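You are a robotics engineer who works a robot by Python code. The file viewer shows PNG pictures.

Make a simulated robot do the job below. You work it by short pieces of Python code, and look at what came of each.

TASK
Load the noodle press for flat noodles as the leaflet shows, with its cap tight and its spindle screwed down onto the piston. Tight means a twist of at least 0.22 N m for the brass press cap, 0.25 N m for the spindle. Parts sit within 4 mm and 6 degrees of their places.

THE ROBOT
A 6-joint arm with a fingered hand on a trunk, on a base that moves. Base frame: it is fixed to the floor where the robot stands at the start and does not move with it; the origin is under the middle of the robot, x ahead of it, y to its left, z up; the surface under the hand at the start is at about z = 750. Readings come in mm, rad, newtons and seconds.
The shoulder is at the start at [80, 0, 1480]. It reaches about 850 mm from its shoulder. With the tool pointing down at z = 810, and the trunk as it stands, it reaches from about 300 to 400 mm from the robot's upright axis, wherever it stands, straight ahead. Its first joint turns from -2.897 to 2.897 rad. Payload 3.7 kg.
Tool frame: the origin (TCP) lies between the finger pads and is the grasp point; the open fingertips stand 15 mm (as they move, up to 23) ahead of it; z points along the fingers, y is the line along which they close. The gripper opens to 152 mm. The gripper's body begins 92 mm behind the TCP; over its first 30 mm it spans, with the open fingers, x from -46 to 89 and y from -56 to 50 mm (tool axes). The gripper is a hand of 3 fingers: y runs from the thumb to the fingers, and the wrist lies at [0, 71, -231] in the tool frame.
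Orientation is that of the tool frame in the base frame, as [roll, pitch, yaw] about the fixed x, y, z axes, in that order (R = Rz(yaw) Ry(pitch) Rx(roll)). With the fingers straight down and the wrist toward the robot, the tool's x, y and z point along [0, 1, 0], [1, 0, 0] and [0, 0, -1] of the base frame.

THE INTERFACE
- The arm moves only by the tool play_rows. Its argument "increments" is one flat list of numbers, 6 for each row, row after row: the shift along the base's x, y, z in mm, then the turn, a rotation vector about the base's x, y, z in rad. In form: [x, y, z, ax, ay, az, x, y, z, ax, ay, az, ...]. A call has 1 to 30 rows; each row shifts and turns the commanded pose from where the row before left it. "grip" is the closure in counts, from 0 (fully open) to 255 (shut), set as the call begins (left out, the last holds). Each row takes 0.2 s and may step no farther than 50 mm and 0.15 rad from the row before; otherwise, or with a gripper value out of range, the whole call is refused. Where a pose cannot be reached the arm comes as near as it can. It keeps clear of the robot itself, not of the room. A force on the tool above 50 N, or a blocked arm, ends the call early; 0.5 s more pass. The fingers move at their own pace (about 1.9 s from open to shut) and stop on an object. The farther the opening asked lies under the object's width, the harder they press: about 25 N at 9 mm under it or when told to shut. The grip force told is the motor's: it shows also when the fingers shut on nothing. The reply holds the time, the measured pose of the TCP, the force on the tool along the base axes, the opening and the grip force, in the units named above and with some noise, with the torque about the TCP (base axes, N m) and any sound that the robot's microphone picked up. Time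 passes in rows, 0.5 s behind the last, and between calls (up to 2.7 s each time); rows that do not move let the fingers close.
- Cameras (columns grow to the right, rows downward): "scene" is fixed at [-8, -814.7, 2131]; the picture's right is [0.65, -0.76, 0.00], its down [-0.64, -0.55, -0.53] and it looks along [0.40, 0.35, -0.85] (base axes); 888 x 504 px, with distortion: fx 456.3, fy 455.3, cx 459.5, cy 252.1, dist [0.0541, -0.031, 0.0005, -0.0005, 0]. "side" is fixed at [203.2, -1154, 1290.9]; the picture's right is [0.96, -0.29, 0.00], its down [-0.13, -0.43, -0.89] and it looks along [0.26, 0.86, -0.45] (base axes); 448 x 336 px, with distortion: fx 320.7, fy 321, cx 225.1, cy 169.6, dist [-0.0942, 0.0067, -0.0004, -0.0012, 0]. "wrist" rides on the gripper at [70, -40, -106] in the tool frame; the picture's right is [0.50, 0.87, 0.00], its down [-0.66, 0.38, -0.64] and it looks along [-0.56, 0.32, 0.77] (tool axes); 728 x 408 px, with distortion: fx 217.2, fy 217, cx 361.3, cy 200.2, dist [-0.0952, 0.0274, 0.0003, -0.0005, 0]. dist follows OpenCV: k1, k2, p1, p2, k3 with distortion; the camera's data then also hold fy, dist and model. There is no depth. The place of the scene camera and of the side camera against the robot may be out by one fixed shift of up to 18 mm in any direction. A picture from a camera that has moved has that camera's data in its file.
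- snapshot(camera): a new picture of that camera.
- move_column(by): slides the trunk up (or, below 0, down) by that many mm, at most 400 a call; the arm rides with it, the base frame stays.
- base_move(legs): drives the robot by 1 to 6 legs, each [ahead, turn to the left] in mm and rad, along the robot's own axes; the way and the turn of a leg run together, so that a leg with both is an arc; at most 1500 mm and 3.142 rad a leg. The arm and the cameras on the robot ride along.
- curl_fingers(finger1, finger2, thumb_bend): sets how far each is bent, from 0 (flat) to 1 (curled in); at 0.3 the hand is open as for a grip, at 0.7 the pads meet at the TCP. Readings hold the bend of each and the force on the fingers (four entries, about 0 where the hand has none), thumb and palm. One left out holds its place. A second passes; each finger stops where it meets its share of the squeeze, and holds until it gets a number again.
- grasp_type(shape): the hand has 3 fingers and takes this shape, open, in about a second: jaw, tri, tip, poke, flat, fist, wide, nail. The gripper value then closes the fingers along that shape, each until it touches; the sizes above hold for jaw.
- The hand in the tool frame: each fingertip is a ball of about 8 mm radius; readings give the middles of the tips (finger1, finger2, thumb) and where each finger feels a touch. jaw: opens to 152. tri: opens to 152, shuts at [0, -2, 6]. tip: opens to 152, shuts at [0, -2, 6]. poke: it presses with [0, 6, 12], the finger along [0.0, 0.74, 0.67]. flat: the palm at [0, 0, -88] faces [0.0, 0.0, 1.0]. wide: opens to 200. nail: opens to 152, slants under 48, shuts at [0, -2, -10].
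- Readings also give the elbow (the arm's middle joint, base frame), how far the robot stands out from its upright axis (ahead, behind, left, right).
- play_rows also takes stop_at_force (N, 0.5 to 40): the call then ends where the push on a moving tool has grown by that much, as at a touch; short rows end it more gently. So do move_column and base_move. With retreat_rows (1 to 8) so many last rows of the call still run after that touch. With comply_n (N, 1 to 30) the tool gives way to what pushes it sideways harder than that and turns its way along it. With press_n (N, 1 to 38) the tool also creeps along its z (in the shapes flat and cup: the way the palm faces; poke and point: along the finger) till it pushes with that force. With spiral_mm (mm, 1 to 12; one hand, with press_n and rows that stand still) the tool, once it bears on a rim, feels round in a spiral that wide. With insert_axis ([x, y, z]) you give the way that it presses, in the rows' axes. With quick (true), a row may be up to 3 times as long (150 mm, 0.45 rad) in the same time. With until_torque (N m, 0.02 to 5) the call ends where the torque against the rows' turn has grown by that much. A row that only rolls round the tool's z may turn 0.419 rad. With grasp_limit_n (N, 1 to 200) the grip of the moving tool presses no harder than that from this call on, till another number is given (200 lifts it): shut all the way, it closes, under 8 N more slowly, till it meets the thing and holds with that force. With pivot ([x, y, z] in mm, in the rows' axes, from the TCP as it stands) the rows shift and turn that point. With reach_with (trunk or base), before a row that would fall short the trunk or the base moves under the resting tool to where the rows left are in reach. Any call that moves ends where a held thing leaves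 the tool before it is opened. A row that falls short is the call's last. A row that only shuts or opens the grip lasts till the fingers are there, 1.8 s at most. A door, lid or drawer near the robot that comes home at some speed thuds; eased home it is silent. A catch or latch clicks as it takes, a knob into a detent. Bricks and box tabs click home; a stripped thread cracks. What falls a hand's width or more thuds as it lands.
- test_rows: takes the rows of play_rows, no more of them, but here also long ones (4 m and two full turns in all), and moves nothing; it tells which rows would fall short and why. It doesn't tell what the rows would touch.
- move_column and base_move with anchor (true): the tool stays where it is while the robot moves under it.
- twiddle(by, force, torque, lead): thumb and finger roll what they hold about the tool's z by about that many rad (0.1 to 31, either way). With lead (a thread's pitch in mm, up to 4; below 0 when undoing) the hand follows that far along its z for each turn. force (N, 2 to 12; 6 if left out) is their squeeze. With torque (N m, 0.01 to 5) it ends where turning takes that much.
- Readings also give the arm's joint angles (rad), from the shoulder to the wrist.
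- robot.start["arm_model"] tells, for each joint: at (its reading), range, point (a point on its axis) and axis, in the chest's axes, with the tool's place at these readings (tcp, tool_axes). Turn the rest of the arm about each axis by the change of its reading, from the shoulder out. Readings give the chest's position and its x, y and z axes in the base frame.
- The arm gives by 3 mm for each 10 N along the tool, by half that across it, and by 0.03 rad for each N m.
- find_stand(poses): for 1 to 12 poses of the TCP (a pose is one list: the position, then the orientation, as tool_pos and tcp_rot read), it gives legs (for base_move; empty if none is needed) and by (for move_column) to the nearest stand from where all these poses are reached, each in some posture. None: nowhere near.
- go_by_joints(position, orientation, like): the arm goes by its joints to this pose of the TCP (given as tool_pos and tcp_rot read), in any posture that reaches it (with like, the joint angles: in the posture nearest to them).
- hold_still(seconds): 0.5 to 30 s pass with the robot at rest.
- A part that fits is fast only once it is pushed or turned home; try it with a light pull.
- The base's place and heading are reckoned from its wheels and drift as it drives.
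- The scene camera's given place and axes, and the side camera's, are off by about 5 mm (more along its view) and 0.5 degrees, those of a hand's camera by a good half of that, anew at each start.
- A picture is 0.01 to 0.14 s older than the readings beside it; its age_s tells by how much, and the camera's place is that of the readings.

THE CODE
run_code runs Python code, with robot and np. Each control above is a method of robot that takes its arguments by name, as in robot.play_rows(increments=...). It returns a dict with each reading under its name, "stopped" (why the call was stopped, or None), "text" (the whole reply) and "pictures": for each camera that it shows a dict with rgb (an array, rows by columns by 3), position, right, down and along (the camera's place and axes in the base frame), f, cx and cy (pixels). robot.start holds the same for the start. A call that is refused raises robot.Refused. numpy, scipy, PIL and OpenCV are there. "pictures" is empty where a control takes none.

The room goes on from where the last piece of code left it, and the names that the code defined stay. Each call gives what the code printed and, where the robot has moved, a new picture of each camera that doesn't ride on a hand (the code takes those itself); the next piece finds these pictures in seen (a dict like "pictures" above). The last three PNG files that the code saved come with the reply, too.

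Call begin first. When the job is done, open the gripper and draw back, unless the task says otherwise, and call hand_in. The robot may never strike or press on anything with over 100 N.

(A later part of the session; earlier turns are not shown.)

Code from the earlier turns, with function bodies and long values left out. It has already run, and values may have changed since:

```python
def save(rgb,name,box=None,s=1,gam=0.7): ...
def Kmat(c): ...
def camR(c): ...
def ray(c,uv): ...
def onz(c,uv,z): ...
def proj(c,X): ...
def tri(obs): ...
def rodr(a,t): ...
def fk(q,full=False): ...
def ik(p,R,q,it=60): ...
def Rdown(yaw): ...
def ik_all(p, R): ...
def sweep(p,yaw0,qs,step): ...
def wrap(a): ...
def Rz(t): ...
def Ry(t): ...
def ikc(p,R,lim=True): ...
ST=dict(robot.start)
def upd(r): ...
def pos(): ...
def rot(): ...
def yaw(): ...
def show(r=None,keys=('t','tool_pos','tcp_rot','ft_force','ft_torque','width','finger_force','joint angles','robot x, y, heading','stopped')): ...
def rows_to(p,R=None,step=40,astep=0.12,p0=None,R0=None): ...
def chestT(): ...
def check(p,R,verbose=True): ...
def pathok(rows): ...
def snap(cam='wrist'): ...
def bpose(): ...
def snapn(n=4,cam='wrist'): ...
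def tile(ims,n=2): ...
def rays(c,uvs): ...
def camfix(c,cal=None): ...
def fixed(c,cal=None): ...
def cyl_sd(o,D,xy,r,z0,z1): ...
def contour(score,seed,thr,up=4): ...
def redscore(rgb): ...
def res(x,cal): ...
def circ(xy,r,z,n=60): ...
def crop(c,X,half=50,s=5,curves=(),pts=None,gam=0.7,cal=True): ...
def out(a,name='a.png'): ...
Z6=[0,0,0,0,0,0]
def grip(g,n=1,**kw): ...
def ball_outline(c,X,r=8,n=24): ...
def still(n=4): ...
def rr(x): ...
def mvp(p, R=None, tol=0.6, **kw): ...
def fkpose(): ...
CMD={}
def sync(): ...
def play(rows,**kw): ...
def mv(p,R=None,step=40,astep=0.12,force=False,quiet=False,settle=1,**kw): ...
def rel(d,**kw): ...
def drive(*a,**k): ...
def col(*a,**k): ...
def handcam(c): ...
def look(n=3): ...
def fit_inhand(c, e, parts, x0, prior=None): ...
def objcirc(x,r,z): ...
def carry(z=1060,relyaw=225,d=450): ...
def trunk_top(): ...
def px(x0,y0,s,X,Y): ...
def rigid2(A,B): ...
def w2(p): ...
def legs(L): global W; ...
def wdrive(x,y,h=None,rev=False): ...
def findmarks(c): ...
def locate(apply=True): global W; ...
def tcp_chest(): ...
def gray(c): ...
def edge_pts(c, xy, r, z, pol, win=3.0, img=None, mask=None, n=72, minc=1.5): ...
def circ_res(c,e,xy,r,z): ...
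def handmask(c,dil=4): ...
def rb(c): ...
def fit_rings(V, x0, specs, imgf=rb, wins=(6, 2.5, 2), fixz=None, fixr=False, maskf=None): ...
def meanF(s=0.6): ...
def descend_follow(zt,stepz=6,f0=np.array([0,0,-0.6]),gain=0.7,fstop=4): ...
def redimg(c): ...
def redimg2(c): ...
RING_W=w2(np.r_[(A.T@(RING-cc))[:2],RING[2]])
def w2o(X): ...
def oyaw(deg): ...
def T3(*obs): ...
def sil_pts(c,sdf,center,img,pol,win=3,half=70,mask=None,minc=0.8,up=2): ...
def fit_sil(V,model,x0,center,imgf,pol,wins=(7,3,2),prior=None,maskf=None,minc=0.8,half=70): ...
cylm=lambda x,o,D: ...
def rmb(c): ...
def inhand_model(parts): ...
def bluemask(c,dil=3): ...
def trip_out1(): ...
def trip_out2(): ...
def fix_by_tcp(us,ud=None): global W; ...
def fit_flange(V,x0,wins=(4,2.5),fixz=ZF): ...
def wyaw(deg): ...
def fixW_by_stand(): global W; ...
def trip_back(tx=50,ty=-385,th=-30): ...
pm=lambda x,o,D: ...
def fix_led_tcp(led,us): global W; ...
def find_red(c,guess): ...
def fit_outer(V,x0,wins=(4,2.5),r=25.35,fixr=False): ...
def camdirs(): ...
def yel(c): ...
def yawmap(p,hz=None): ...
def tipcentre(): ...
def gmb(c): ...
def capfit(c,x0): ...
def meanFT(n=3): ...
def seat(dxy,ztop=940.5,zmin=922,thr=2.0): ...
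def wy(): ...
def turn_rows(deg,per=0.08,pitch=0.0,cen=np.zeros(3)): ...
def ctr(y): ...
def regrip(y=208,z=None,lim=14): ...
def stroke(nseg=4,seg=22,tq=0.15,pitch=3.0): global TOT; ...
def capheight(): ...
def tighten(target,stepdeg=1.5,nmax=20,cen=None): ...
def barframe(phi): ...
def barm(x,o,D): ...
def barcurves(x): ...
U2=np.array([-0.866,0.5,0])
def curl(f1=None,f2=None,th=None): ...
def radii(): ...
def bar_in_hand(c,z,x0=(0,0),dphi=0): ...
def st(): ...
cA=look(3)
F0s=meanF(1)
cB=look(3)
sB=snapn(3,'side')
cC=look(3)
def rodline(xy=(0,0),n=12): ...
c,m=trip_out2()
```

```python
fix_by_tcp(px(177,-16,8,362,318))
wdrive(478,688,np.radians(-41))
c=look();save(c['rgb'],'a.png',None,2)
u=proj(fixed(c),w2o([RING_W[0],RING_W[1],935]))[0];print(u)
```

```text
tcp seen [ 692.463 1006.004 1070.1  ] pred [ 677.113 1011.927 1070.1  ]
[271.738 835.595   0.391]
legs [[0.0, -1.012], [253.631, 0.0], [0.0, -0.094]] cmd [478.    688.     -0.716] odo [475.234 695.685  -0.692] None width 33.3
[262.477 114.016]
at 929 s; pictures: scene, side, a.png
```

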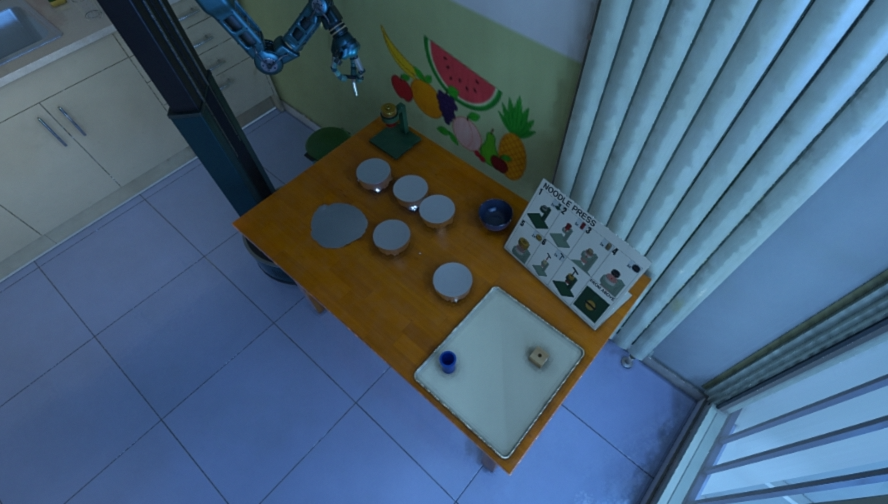

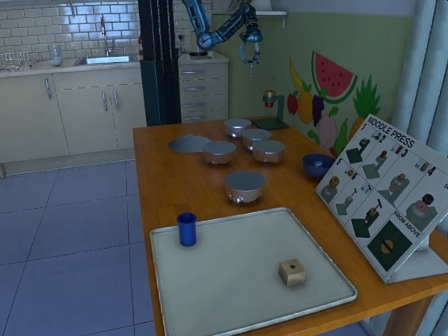

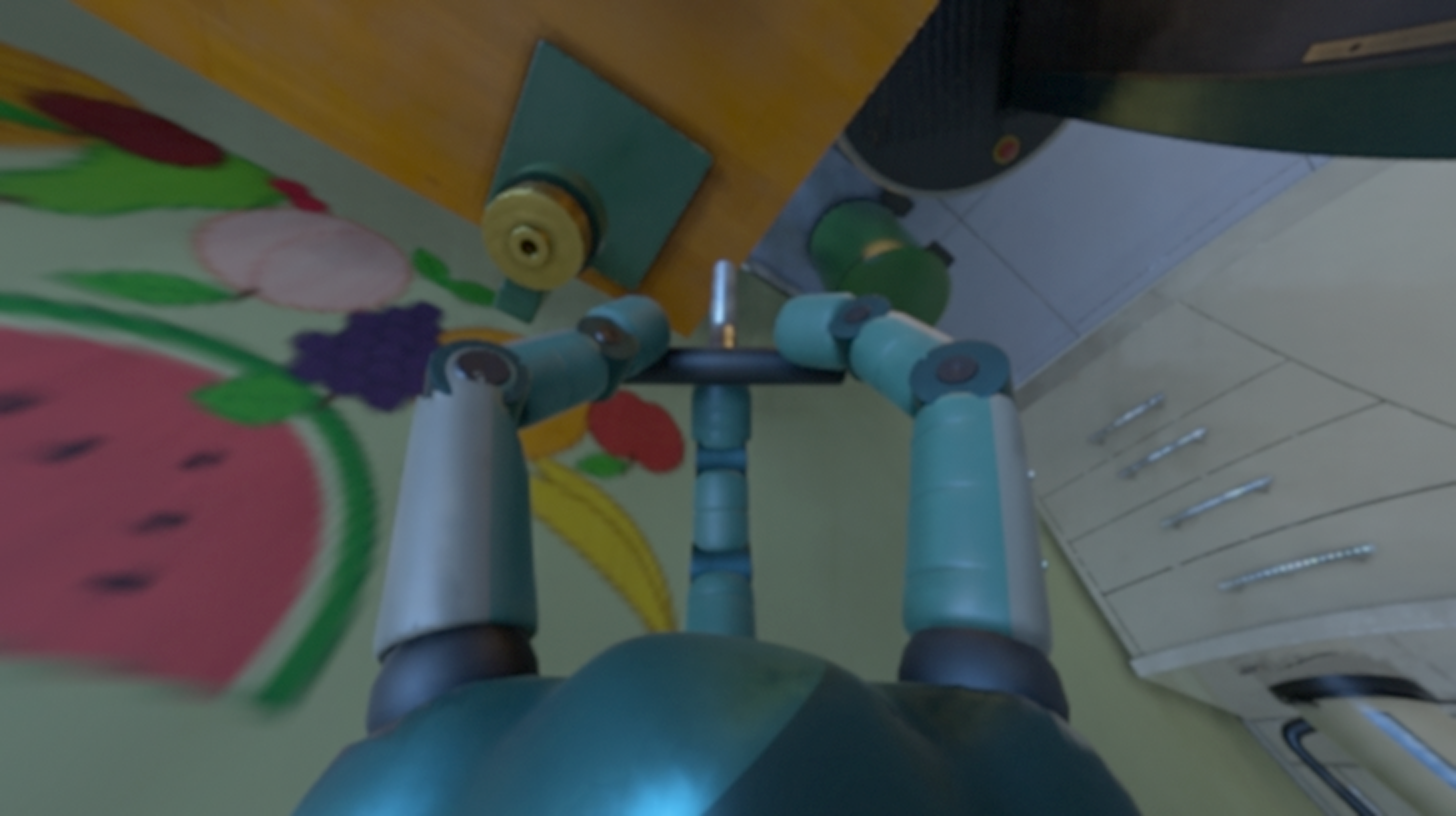

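```python
ZB=935.3
HO=onz(fixed(c),(264.3,123),ZB);cc,A=chestT();print(HO,A.T@(HO-cc))
for z in (1005,1020,1035): print(z,yawmap([*HO[:2],z]))
def hole_fit(v,x0):
    xi,sd,E=fit_rings([v],x0,[(5.2,-1,0)],imgf=gray,wins=(3,2),fixz=ZB)
    xk,sd2,Ek=fit_sil([v],cylm,[*xi[:2],29.5,908.3,927.3],lambda x:[x[0],x[1],920],gmb,1,wins=(3,2),prior=lambda y:[(y[4]-927.3)*10,(y[3]-908.3)*10],maskf=bluemask)
    print('hole',xi,round(sd,2),'cap',xk[:3],round(sd2,2),'tp-cmd',v['tp']-v['cmd']);return xi[:3],xk
R=wyaw(208);HVs=[];res_=[]
for off,z in ((40,1045),(22,1032),(14,1026)):
    p=HO+R@(off*U2);p[2]=z
    mv(p,R,settle=2,quiet=True,step=20,astep=0.08);v=look(4);HVs.append(v);HO,xk=hole_fit(v,HO);res_.append((HO,xk))
out(tile([crop(v,h[0],half=40,s=7,curves=[circ(h[0],5.2,ZB,16),circ(h[1],29.5,927.3)]+[l@v['tR'].T+v['tp'] for l in rodline()]) for v,h in zip(HVs,res_)],3))
```

```text
[1234.086  373.21   935.3  ] [ 557.509  -24.585 -543.87 ]
1005 [[115, 215], [235, 340]]
1020 [[120, 215], [235, 335]]
1035 [[125, 215], [235, 330]]
hole [1236.061  372.141  935.3      4.752] 0.12 cap [1235.894  372.217   29.449] 0.07 tp-cmd [-0.609  0.99  -0.259]
hole [1235.111  372.272  935.3      4.776] 0.15 cap [1235.692  371.292   29.872] 0.26 tp-cmd [-0.183  0.676 -0.389]
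hole [1235.723  372.42   935.3      4.869] 0.11 cap [1236.022  374.823   28.176] 0.09 tp-cmd [ 0.441  0.602 -0.716]
at 933 s; pictures: scene, side, a.png
```

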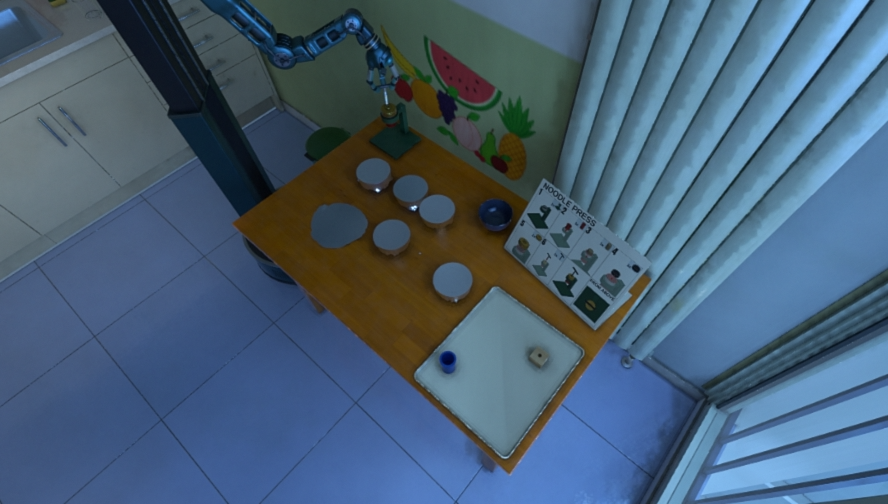

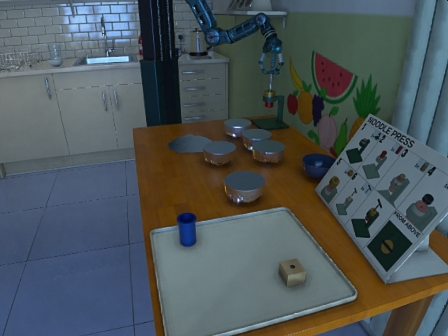

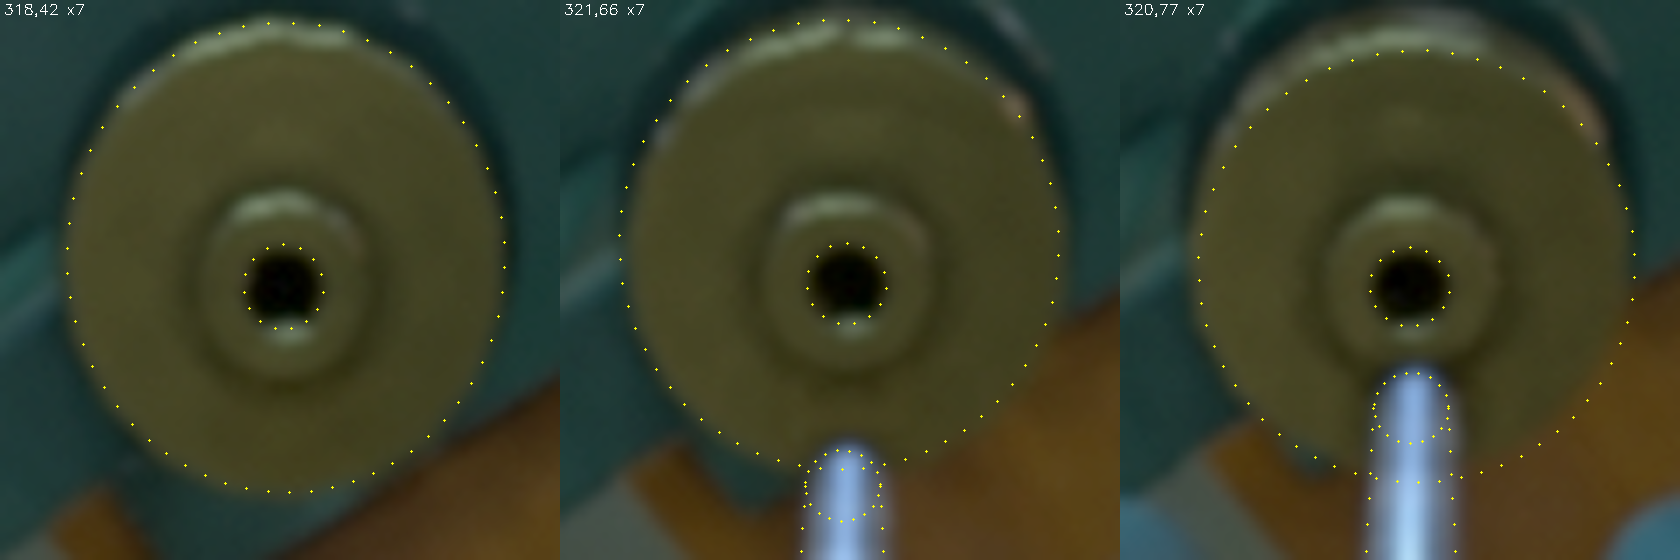

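```python
rt,aw=camdirs()
P1=np.array([1235.8,371.7,1024])-0.3*rt+0.5*aw
mv(P1,R,settle=2,quiet=True,step=5);cA=look(3);F0s=meanF(1.5)
for k in range(16):
    r=play([[0,0,-0.8,0,0,0],Z6],stop_at_force=3);F=meanF()-F0s
    print(round(CMD['p'][2],1),round(fkpose()[0][2],1),F)
    if F[2]>1.0 or r['stopped']: break
cB=look(3)
out(tile([crop(handcam(v),(361,150),half=45,s=8,curves=rodline()) for v in (cA,cB)],2))
```

```text
1023.2 1022.5 [0.14 0.13 0.29]
1022.4 1022.3 [-0.02  0.25  0.29]
1021.6 1021.1 [-0.42 -0.17  0.04]
1020.8 1020.4 [-1.1   0.55  0.61]
1020.0 1020.4 [-1.26  0.79  0.41]
1019.2 1019.8 [-1.05  1.16  3.31]
at 943 s; pictures: scene, side, a.png
```

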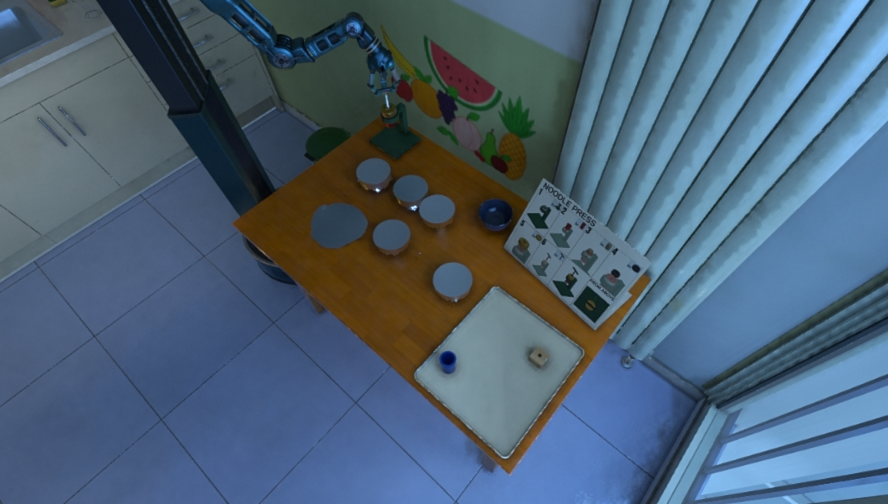

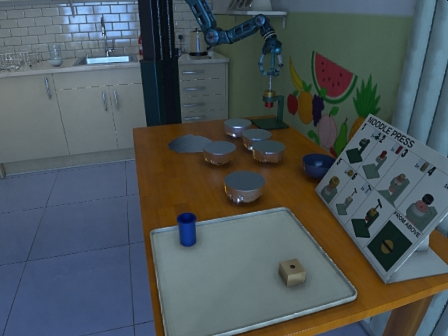

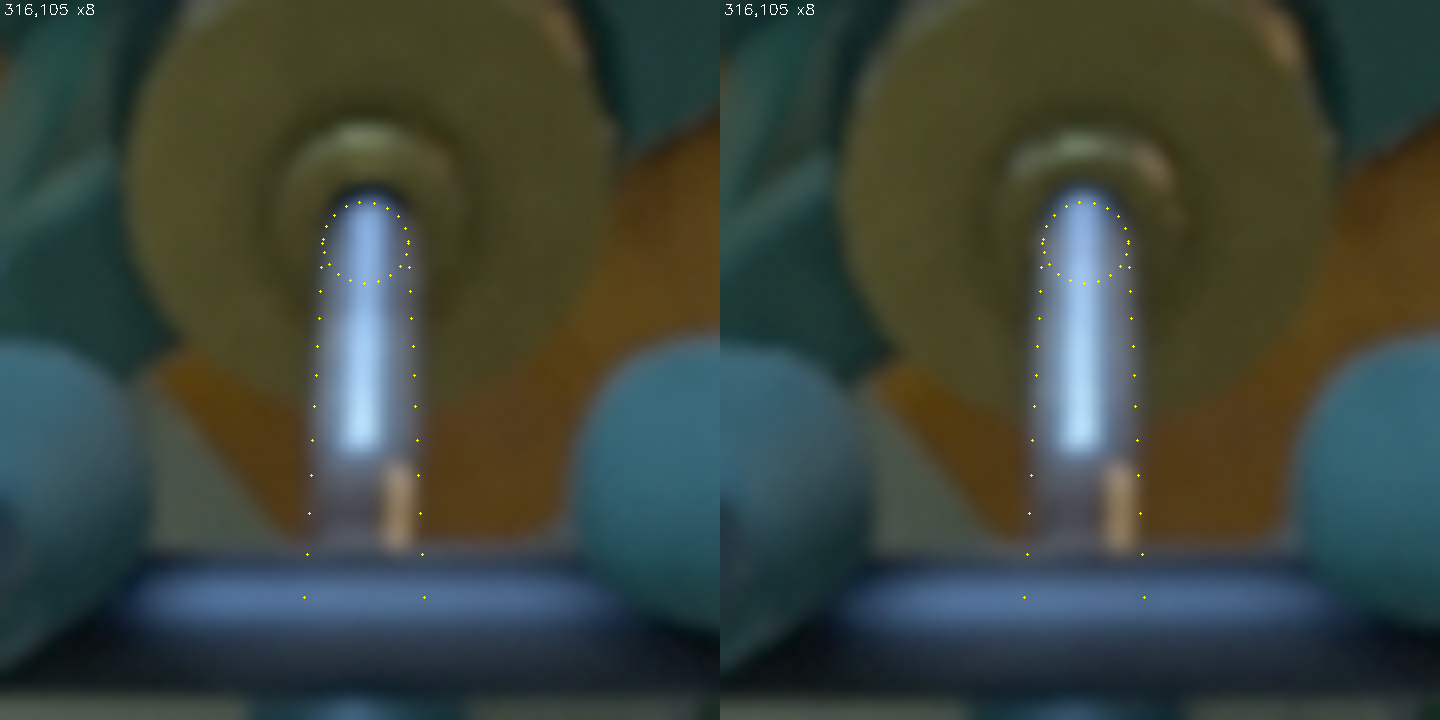

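```python
def probe(dxy,ztop=1022.5,thr=1.5):
    mv([*CMD['p'][:2],ztop],quiet=True);rel([dxy[0],dxy[1],0],quiet=True)
    for k in range(20):
        r=play([[0,0,-0.7,0,0,0],Z6],stop_at_force=4);F=meanF()-F0s
        print(CMD['p'],round(fkpose()[0][2],1),F)
        if F[2]>thr or r['stopped']: break
    print(meanFT(3))
probe([-0.7,0.4])
cB=look(3)
out(crop(handcam(cB),(361,150),half=45,s=8,curves=rodline()))
```

```text
[1235.608  372.386 1021.8  ] 1022.1 [ 0.04 -0.04 -0.16]
[1235.608  372.386 1021.1  ] 1020.5 [0.01 0.09 0.37]
[1235.608  372.386 1020.4  ] 1020.3 [-0.12 -0.52  0.45]
[1235.608  372.386 1019.7  ] 1020.4 [ 0.   -0.25  2.59]
(array([ 0.327, -0.287,  2.187]), array([-0.007,  0.02 , -0.023]))
at 951 s; pictures: scene, side, a.png
```

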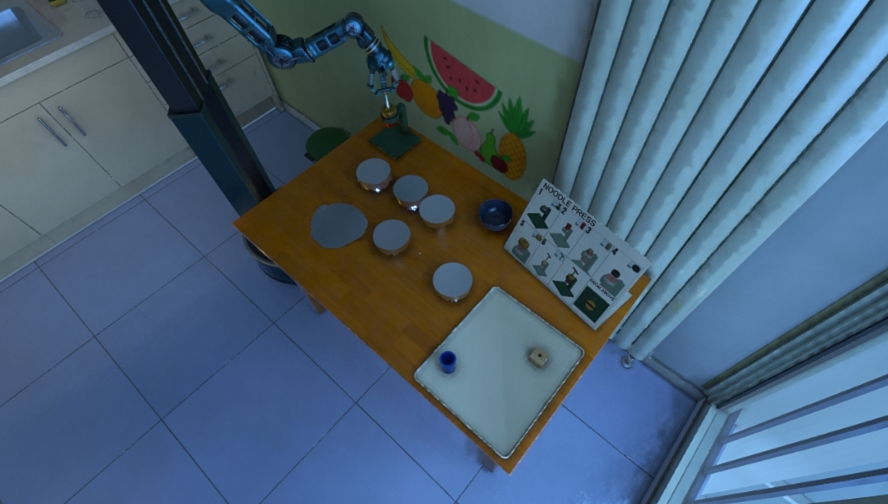

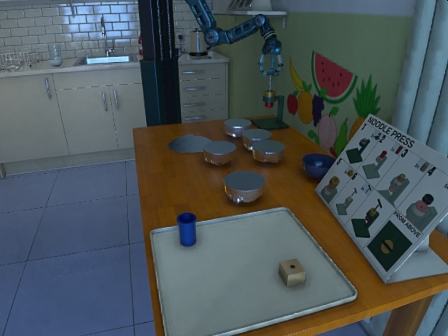

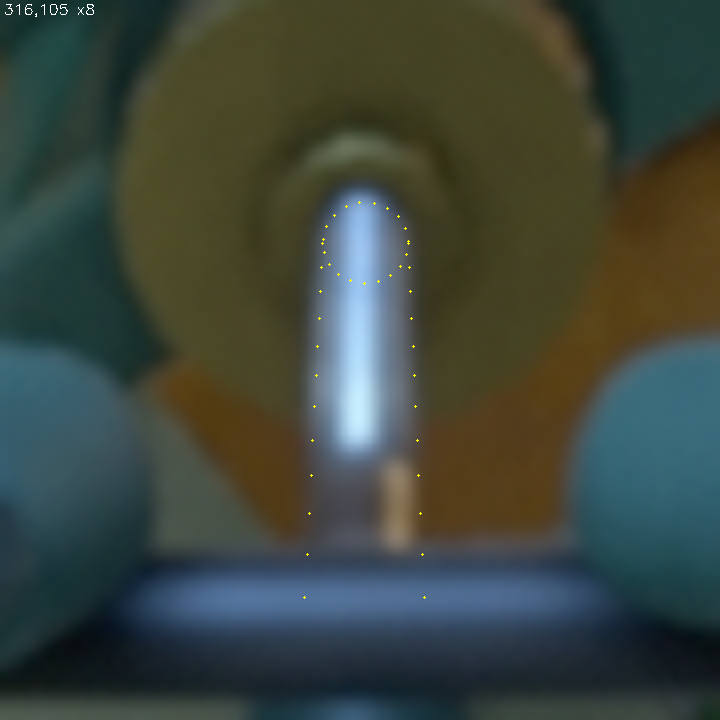

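```python
STOT=0
def sturn(nseg,seg=11,push=3.0,tq=0.12,pitch=2.0,gl=0.4):
    global STOT
    for k in range(nseg):
        y0=wy();rows=turn_rows(-seg,pitch=pitch,per=0.05)
        bad=pathok(rows)
        if bad: print(bad);return False
        r=play(rows+[Z6],until_torque=tq);STOT+=y0-wy()
        F,T=meanFT(2);F=F-F0s
        print(round(wy()),round(STOT),CMD['p'],pos(),round(fkpose()[0][2],1),F,T,ST['finger forces'],r['stopped']);show(r,())
        if r['stopped'] or T[2]>0.15: return True
        d=np.r_[np.clip(F[:2]*gl,-0.7,0.7),np.clip((F[2]-push)*0.25,-0.6,0.6)]
        play([list(d)+[0,0,0]])
    return False
sturn(8,seg=10.5)
cB=look(3)
out(crop(handcam(cB),(361,150),half=55,s=7,curves=rodline()))
```

```text
198 10 [1235.608  372.386 1019.642] [1236.3  372.8 1020.6] 1020.5 [ 0.545 -0.16   3.03 ] [ 0.   -0.01  0.02] [3.9, 7.9, 0.0, 0.1, 3.9, 0.1] None

187 21 [1235.826  372.322 1019.591] [1235.6  372.1 1020.8] 1022.1 [1.675 0.845 1.73 ] [-0.015 -0.005  0.04 ] [3.4, 8.5, 0.0, 0.0, 2.6, 0.0] None

176 32 [1236.496  372.66  1019.215] [1235.7  372.5 1021. ] 1022.1 [-1.13  -1.235  4.33 ] [0.01 0.05 0.02] [5.5, 7.7, 0.0, 0.1, 4.1, 0.0] None

166 42 [1236.044  372.166 1019.489] [1235.6  372.  1020.9] 1021.9 [-0.045  0.685  3.68 ] [0.055 0.03  0.025] [4.9, 8.1, 0.1, 0.0, 3.1, 0.0] None

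156 52 [1236.026  372.44  1019.601] [1236.3  372.9 1021.2] 1021.2 [-1.135 -1.745  0.8  ] [0.    0.03  0.055] [5.3, 7.1, 0.0, 0.0, 3.4, 0.0] None

145 63 [1235.572  371.742 1018.992] [1236.3  372.5 1020.7] 1021.0 [-0.275  0.09   3.38 ] [0.025 0.015 0.035] [5.0, 8.1, 0.1, 0.0, 3.0, 0.1] None

135 74 [1235.462  371.778 1019.029] [1236.1  372.  1021. ] 1020.4 [ 0.345 -0.26   3.785] [0.03  0.005 0.035] [4.7, 8.2, 0.0, 0.1, 3.0, 0.1] None

124 84 [1235.6    371.674 1019.167] [1236.1  371.8 1020.8] 1019.7 [0.665 0.    3.65 ] [-0.035  0.005  0.02 ] [4.4, 8.1, 0.0, 0.1, 3.4, 0.0] None
at 971 s; pictures: scene, side, a.png
```

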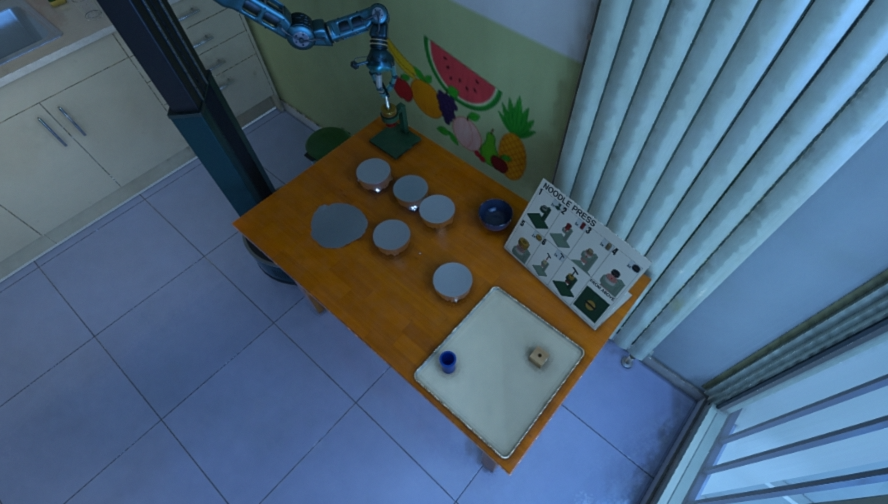

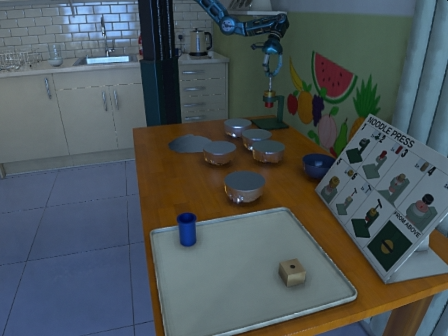

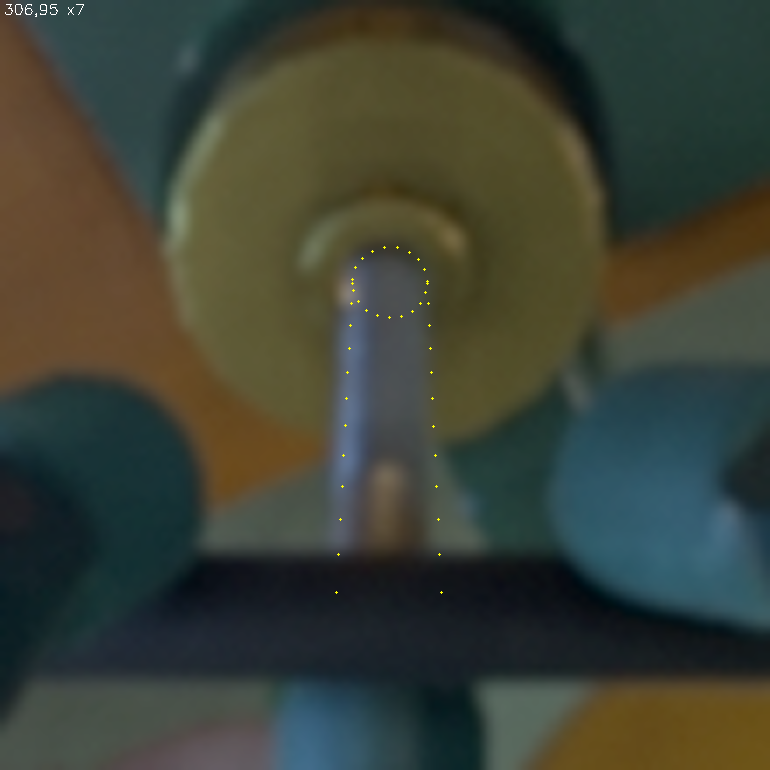

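```python
z0=CMD['p'][2]
for k in range(7):
    r=play([[0,0,0.6,0,0,0],Z6],stop_at_force=5);F=meanF()-F0s;print(round(CMD['p'][2],1),round(fkpose()[0][2],1),F,ST['finger forces'],r['stopped'])
    if F[2]<-1.8 or r['stopped']: break
mv([*CMD['p'][:2],z0+0.7],quiet=True);print(meanF()-F0s);st()
```

```text
1019.9 1020.2 [ 0.28 -0.24  1.86] [4.3, 8.0, 0.0, 0.0, 3.5, 0.1] None
1020.5 1020.1 [ 1.38 -1.26 -0.53] [3.9, 7.9, 0.1, 0.0, 2.5, 0.0] None
1021.1 1021.0 [-0.2  -0.02 -0.8 ] [4.5, 7.2, 0.1, 0.1, 3.1, 0.0] None
1021.7 1021.0 [ 0.03  0.31 -1.07] [4.6, 7.0, 0.1, 0.1, 2.9, 0.1] None
1022.3 1021.0 [-0.42  0.25 -1.81] [4.5, 6.9, 0.1, 0.0, 3.1, 0.0] None
[-0.29  0.55 -0.24]
[0.59, 0.68, 0.61] [[23.7, 14.5, 8.0], [-9.7, 6.1, 7.0], [0.5, -27.2, 7.3]] [27.8 11.5 27.2] [4.5, 7.1, 0.0, 0.0, 3.1, 0.0] [[17.9, 17.6, 8.2], [-4.5, 3.3, 8.4], [-6.0, -24.2, 8.1]] [-0.8, -0.1, -1.0]
at 978 s; pictures: scene, side
```

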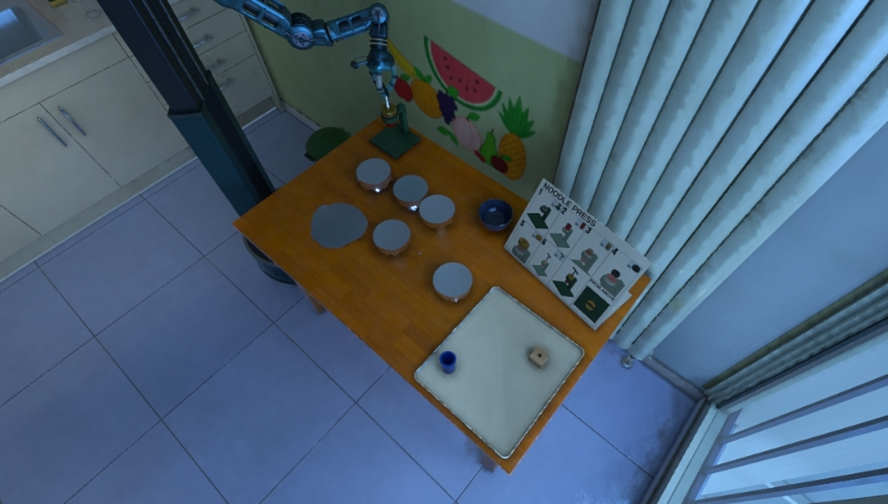

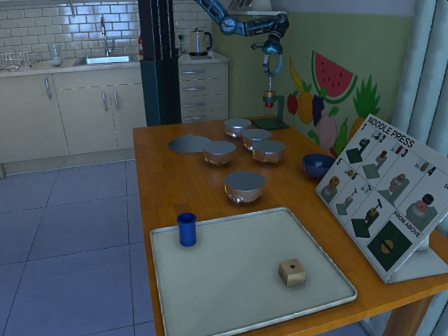

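```python
cA=look(3)
curl(0.575,0.635,0.575);st();upd(robot.hold_still(seconds=1.5));st()
cB=look(3);x1,e=bar_in_hand(cB,7)
out(tile([crop(handcam(v),(361,160),half=65,s=5,curves=rodline()) for v in (cA,cB)],2))
```

```text
[0.57, 0.63, 0.56] [[28.8, 16.2, 5.3], [-17.8, 10.8, 6.0], [-0.3, -34.1, 5.2]] [33.  20.8 34.1] [0.0, 0.1, 0.0, 0.1, 0.1, 0.1] [[17.9, 17.6, 8.2], [-4.5, 3.3, 8.4], [-6.0, -24.2, 8.1]] [0.2, -0.2, 0.4]
[0.57, 0.63, 0.57] [[28.8, 16.2, 5.3], [-18.6, 10.8, 5.8], [1.0, -33.4, 5.6]] [33.  21.5 33.4] [0.1, 0.0, 0.0, 0.0, 0.0, 0.0] [[17.9, 17.6, 8.2], [-4.5, 3.3, 8.4], [-6.0, -24.2, 8.1]] [-1.1, -0.5, -0.9]
bar: along 0.0 away -0.37 angle 0.23 sd 0.05 20
at 980 s; pictures: scene, side, a.png
```

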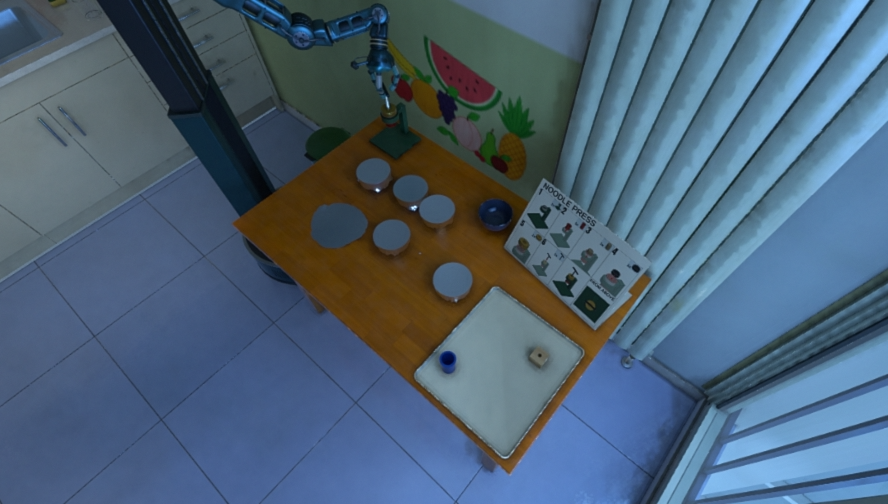

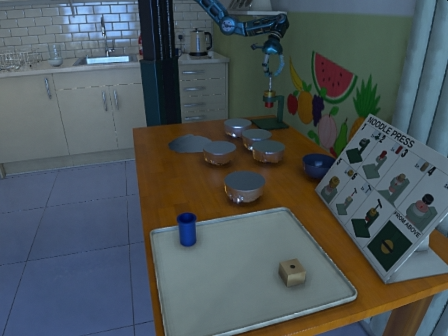

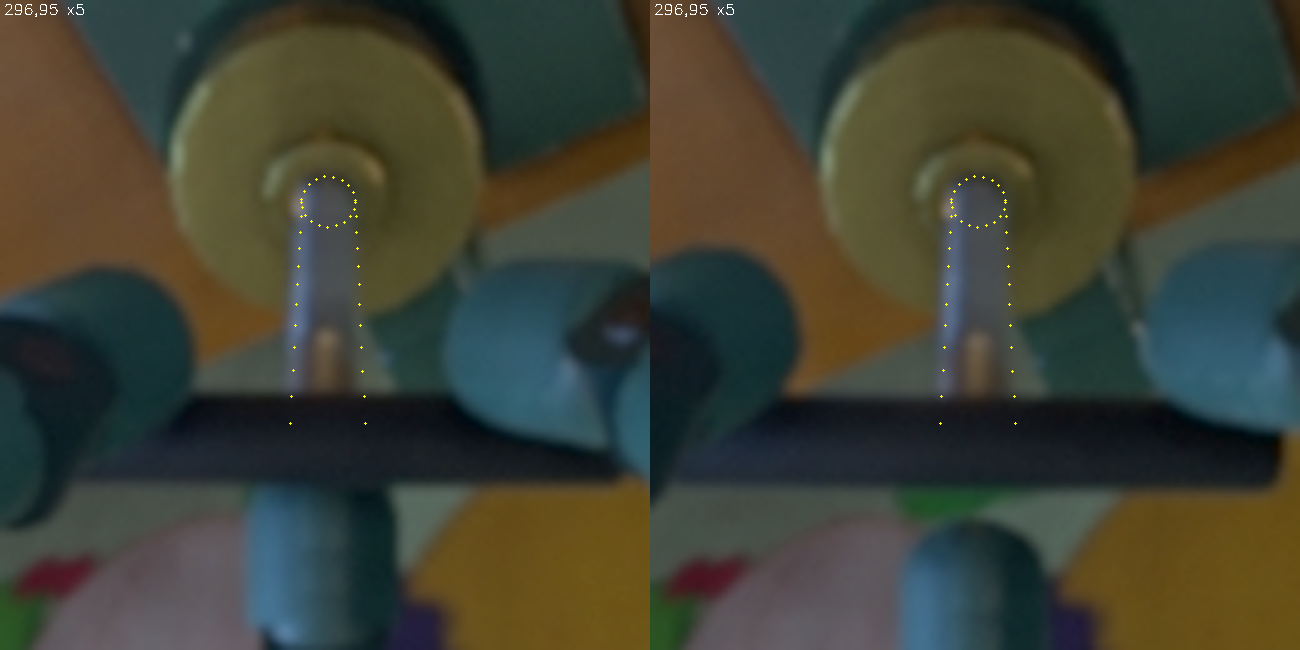

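```python
def sctr(y):
    t=(y-124)/60;return np.array([1235.5,371.7])*(1-t)+np.array([1236.0,372.4])*t
YE=wy();YS=YE+60;print(YE,YS)
ORDER=[0,2,1]  # single finger: f1, thumb, f2
NS=0;ZS=1019.6;PITCH=2.4
def cage(single,bp,bs):
    b=[bp,bp,bp];b[single]=bs;return curl(*b)
def reopen():
    curl(0.44,0.44,0.44)
    for k in range(3):
        if radii().min()>52: break
        upd(robot.hold_still(seconds=0.5))
    assert radii().min()>52,radii()
def goback(z):
    sync()
    mv([*sctr(YS),z],wyaw(YS),quiet=True,astep=0.12)
reopen();print(radii());goback(ZS)
cA=look(3)
cage(ORDER[0],0.56,0.62);st();cB=look(3)
def barpred(single,z=6.5):
    a=[30,150,270][single]+90;a=np.radians(a);return barcurves(np.array([0,0,z,a,6,39.]))
out(tile([crop(handcam(v),(361,170),half=75,s=5,curves=barpred(ORDER[0])) for v in (cA,cB)],2))
```

```text
124.00000000000003 184.00000000000003
[58.1 52.7 57.7]
[0.61, 0.56, 0.56] [[23.1, 12.8, 6.8], [-31.5, 18.1, 6.0], [0.3, -35.5, 6.7]] [26.4 36.3 35.5] [0.0, 0.1, 0.0, 0.1, 0.0, 0.0] [[17.9, 17.6, 8.2], [-4.5, 3.3, 8.4], [-6.0, -24.2, 8.1]] [0.1, -0.2, -0.4]
at 985 s; pictures: scene, side, a.png
```

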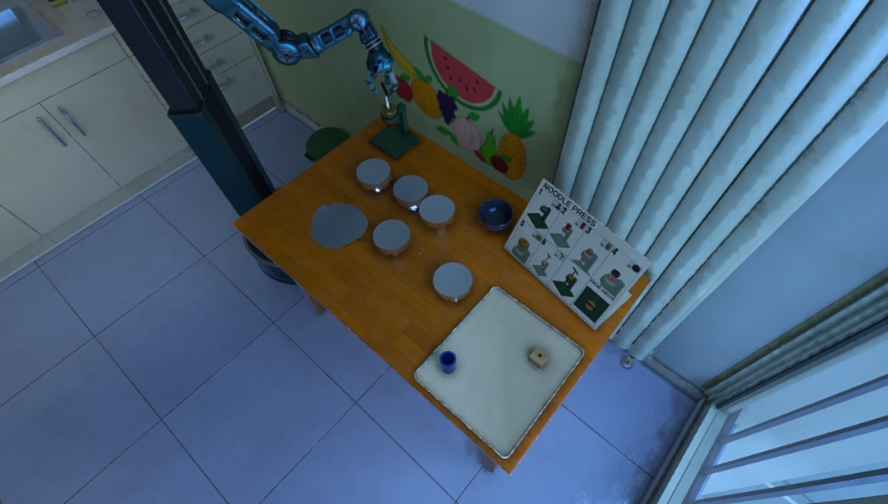

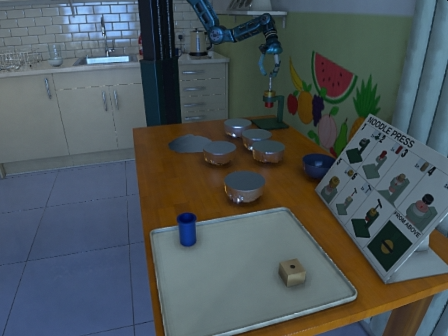

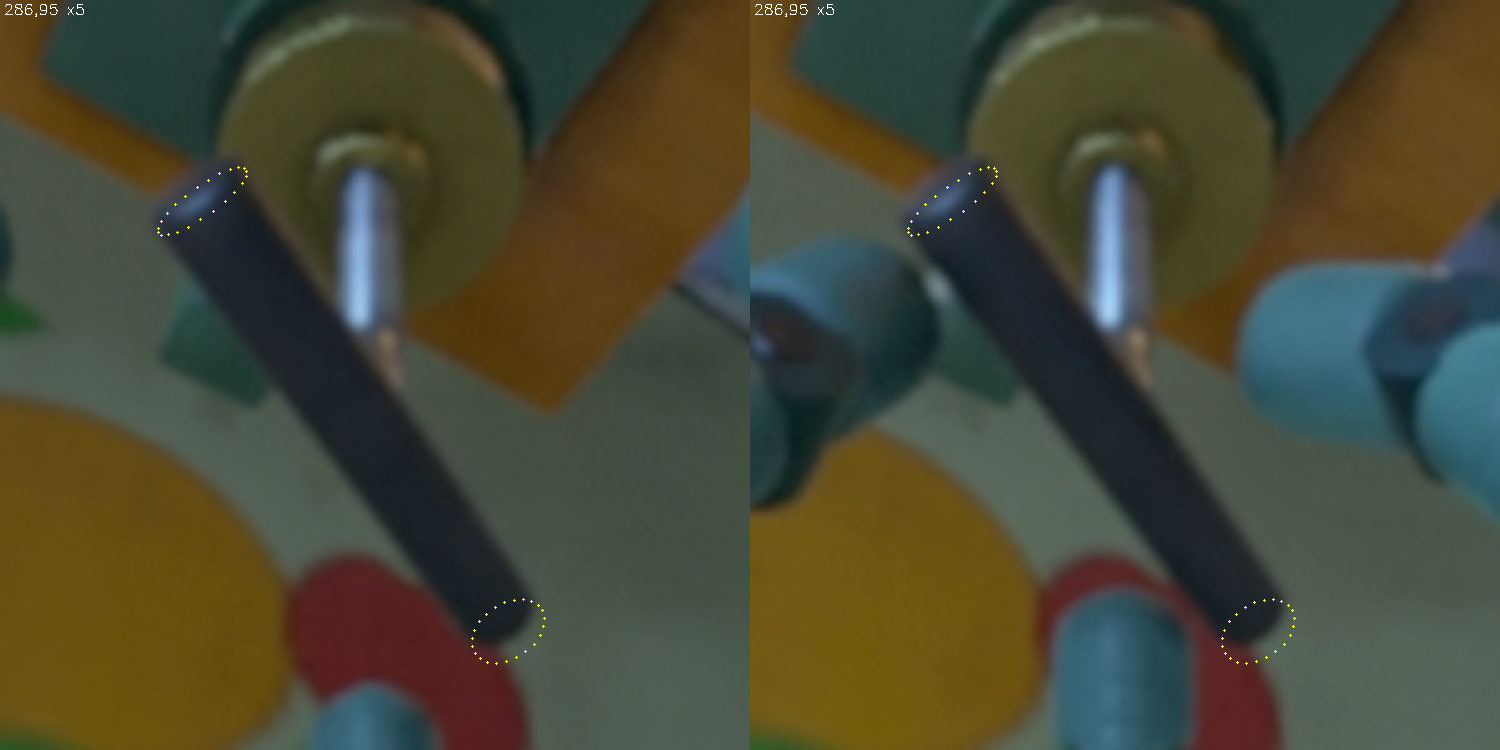

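```python
def vsum(c): return c['rgb'].astype(float).sum(2)/3
def measure(c,single,zb0=7.0,verbose=True):
    ch=handcam(c);zc=c['tp'][2]
    a=np.radians([30,150,270][single]+90)
    xk,sd2,Ek=fit_sil([ch],cylm,[0,0,29.5,zc-927.8,zc-908.8],lambda x:[x[0],x[1],zc-920],gmb,1,wins=(4,2),prior=lambda y:[(y[3]-(zc-927.8))*10,(y[4]-(zc-908.8))*10,(y[2]-29.5)*5],half=50)
    xb_,sd,e=fit_sil([ch],barm,[xk[0],xk[1],zb0,a,6,39.],lambda x:x[:3],vsum,-1,wins=(6,3,2),half=90,prior=lambda y:[(y[0]-xk[0])*3,(y[1]-xk[1])*3,(y[4]-6)*10,(y[5]-39)*3])
    if verbose: print('axis',xk[:2],round(sd2,2),len(Ek[0]),'bar',xb_[:3],'dphi',round(np.degrees(xb_[3]-a),1),round(sd,2),len(e[0]),'bar z',round(zc-xb_[2],1))
    return xk,xb_,e[0],Ek[0]
xk,xb_,e,ek=measure(cA,0)
out(crop(handcam(cA),(361,160),half=85,s=5,pts=np.vstack([e,ek]),curves=barcurves(xb_)))
```

```text
axis [-0.156 -1.671] 0.29 41 bar [-0.186 -1.297  8.811] dphi -0.6 0.13 95 bar z 1012.0
at 985 s; pictures: a.png
```

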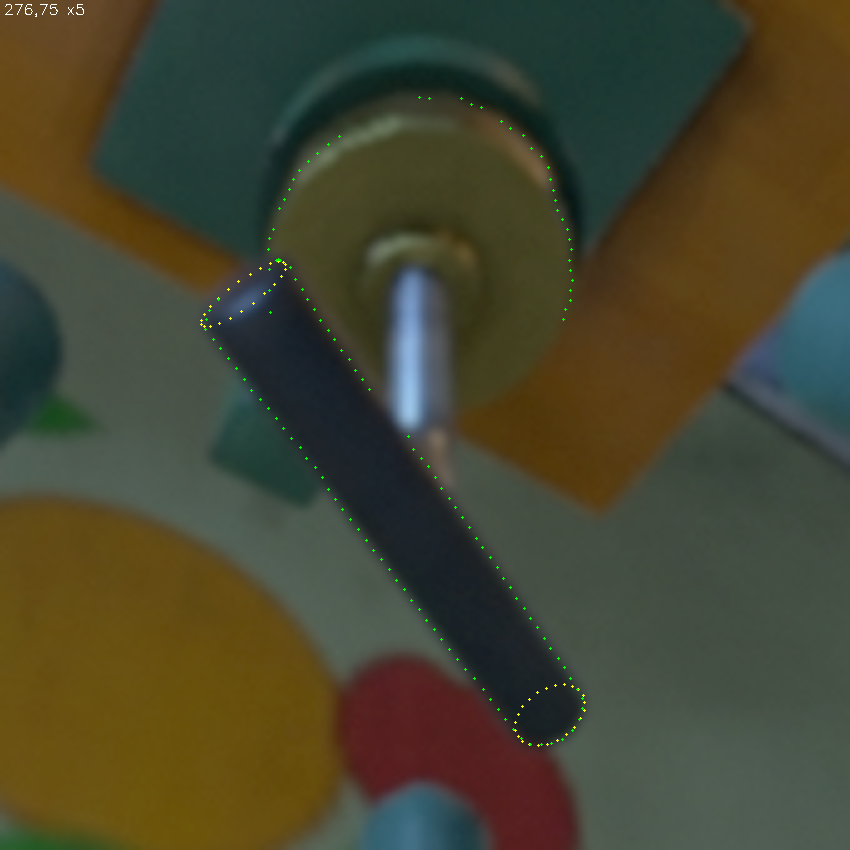

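```python
SIMS=[];SLOG=[]
def sstroke(first=False,tq=0.1):
    global NS,STOT
    single=ORDER[NS%3]
    if not first:
        reopen();z=CMD['p'][2]
        mv([*(CMD['p'][:2]+sctr(YS)-sctr(YE)),z],wyaw(YS),quiet=True,astep=0.12,settle=2)
    c=look(2);xk,xb_,e,ek=measure(c,single)
    SIMS.append(crop(handcam(c),(361,165),half=75,s=3,curves=barcurves(xb_)))
    dphi=xb_[3]-np.radians([30,150,270][single]+90)
    assert abs(np.degrees(dphi))<9 and np.linalg.norm(xb_[:2])<5 and abs(xb_[2]-6.3)<5 and len(e)>40,'check'
    SLOG.append((STOT,c['tp'][2]-xb_[2],xb_[2]))
    d=CMD['R']@np.array([xb_[0],xb_[1],xb_[2]-6.3])*0.8
    mv(CMD['p']+d,Rz(-dphi)@CMD['R'],quiet=True)
    cage(single,0.595,0.66)
    y0=wy();rows=turn_rows(YE-y0,pitch=PITCH,per=0.06);dc=(sctr(YE)-sctr(YS))/len(rows)
    for row in rows: row[0]+=dc[0];row[1]+=dc[1]
    assert pathok(rows) is None
    r=play(rows+[Z6],until_torque=tq);STOT+=y0-wy();NS+=1
    F,T=meanFT(1);print(NS,round(STOT),round(wy()),pos(),F,T,radii(),ST['finger forces'],r['stopped']);show(r,())
    return bool(r['stopped']) or T[2]>0.12
hit=sstroke(first=True)
for k in range(2):
    if not hit: hit=sstroke()
out(tile(SIMS[-3:],3))
```

```text
axis [-2.103 -0.797] 0.35 38 bar [-1.847 -0.383 11.39 ] dphi -0.7 0.12 94 bar z 1009.2
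Traceback (most recent call last):
  File "code102", line 23, in <module>
    hit=sstroke(first=True)
  File "code102", line 12, in sstroke
    assert abs(np.degrees(dphi))<9 and np.linalg.norm(xb_[:2])<5 and abs(xb_[2]-6.3)<5 and len(e)>40,'check'
           ^^^^^^^^^^^^^^^^^^^^^^^^^^^^^^^^^^^^^^^^^^^^^^^^^^^^^^^^^^^^^^^^^^^^^^^^^^^^^^^^^^^^^^^^^
AssertionError: check
at 985 s; pictures: none, as the robot has not moved
```

```python
AXW=cA['tp']+cA['tR']@np.array([-0.1,-1.45,0]);print(AXW,cA['tp']-cA['cmd'])
RT=np.array([0.5,0.866,0])
def measure(c,single,zb0=7.0,verbose=True):
    ch=handcam(c);zc=c['tp'][2];ax=c['tR'].T@(AXW-c['tp'])
    a=np.radians([30,150,270][single]+90)
    xb_,sd,e=fit_sil([ch],barm,[ax[0],ax[1],zb0,a,6,39.],lambda x:x[:3],vsum,-1,wins=(7,3,2),half=90,prior=lambda y:[((y[:2]-ax[:2])@U2[:2])*3,((y[:2]-ax[:2])@RT[:2])*0.7,(y[4]-6)*10,(y[5]-39)*3])
    if verbose: print('  axis',ax[:2],'bar',xb_[:3],'dphi',round(np.degrees(xb_[3]-a),1),round(sd,2),len(e[0]),'bar z',round(zc-xb_[2],1))
    return ax,xb_,e[0],None
reopen()
hit=sstroke(first=True)
for k in range(2):
    if not hit: hit=sstroke()
out(tile(SIMS[-3:],3))
```

```text
[1235.932  371.606 1020.766] [-0.328  0.636  1.177]
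  axis [ 0.216 -1.384] bar [ 0.102 -1.358  8.473] dphi -0.7 0.13 94 bar z 1012.2
1 145 124 [1234.5  372.2 1018.5] [-0.7  -1.81  0.07] [-0.04 -0.01  0.03] [17.  30.4 30.2] [0.1, 0.1, 0.0, 0.1, 1.7, 0.1] None

  axis [ 0.097 -0.625] bar [ 0.218 -0.262  6.826] dphi -6.3 0.11 90 bar z 1011.7
2 211 124 [1236.   372.5 1018.6] [ 0.21 -0.27 -0.21] [ 0.01 -0.01  0.  ] [28.9 30.4 16.3] [0.0, 0.2, 0.1, 0.1, 0.2, 0.1] None

  axis [ 1.054 -0.928] bar [ 1.313 -0.529  6.763] dphi -4.3 0.11 132 bar z 1011.1
3 275 124 [1236.1  372.5 1017. ] [-0.1   0.38  0.05] [-0.02 -0.01 -0.03] [30.1 15.9 30. ] [0.2, 0.1, 0.0, 0.0, 0.3, 0.0] None
at 1014 s; pictures: scene, side, a.png
```

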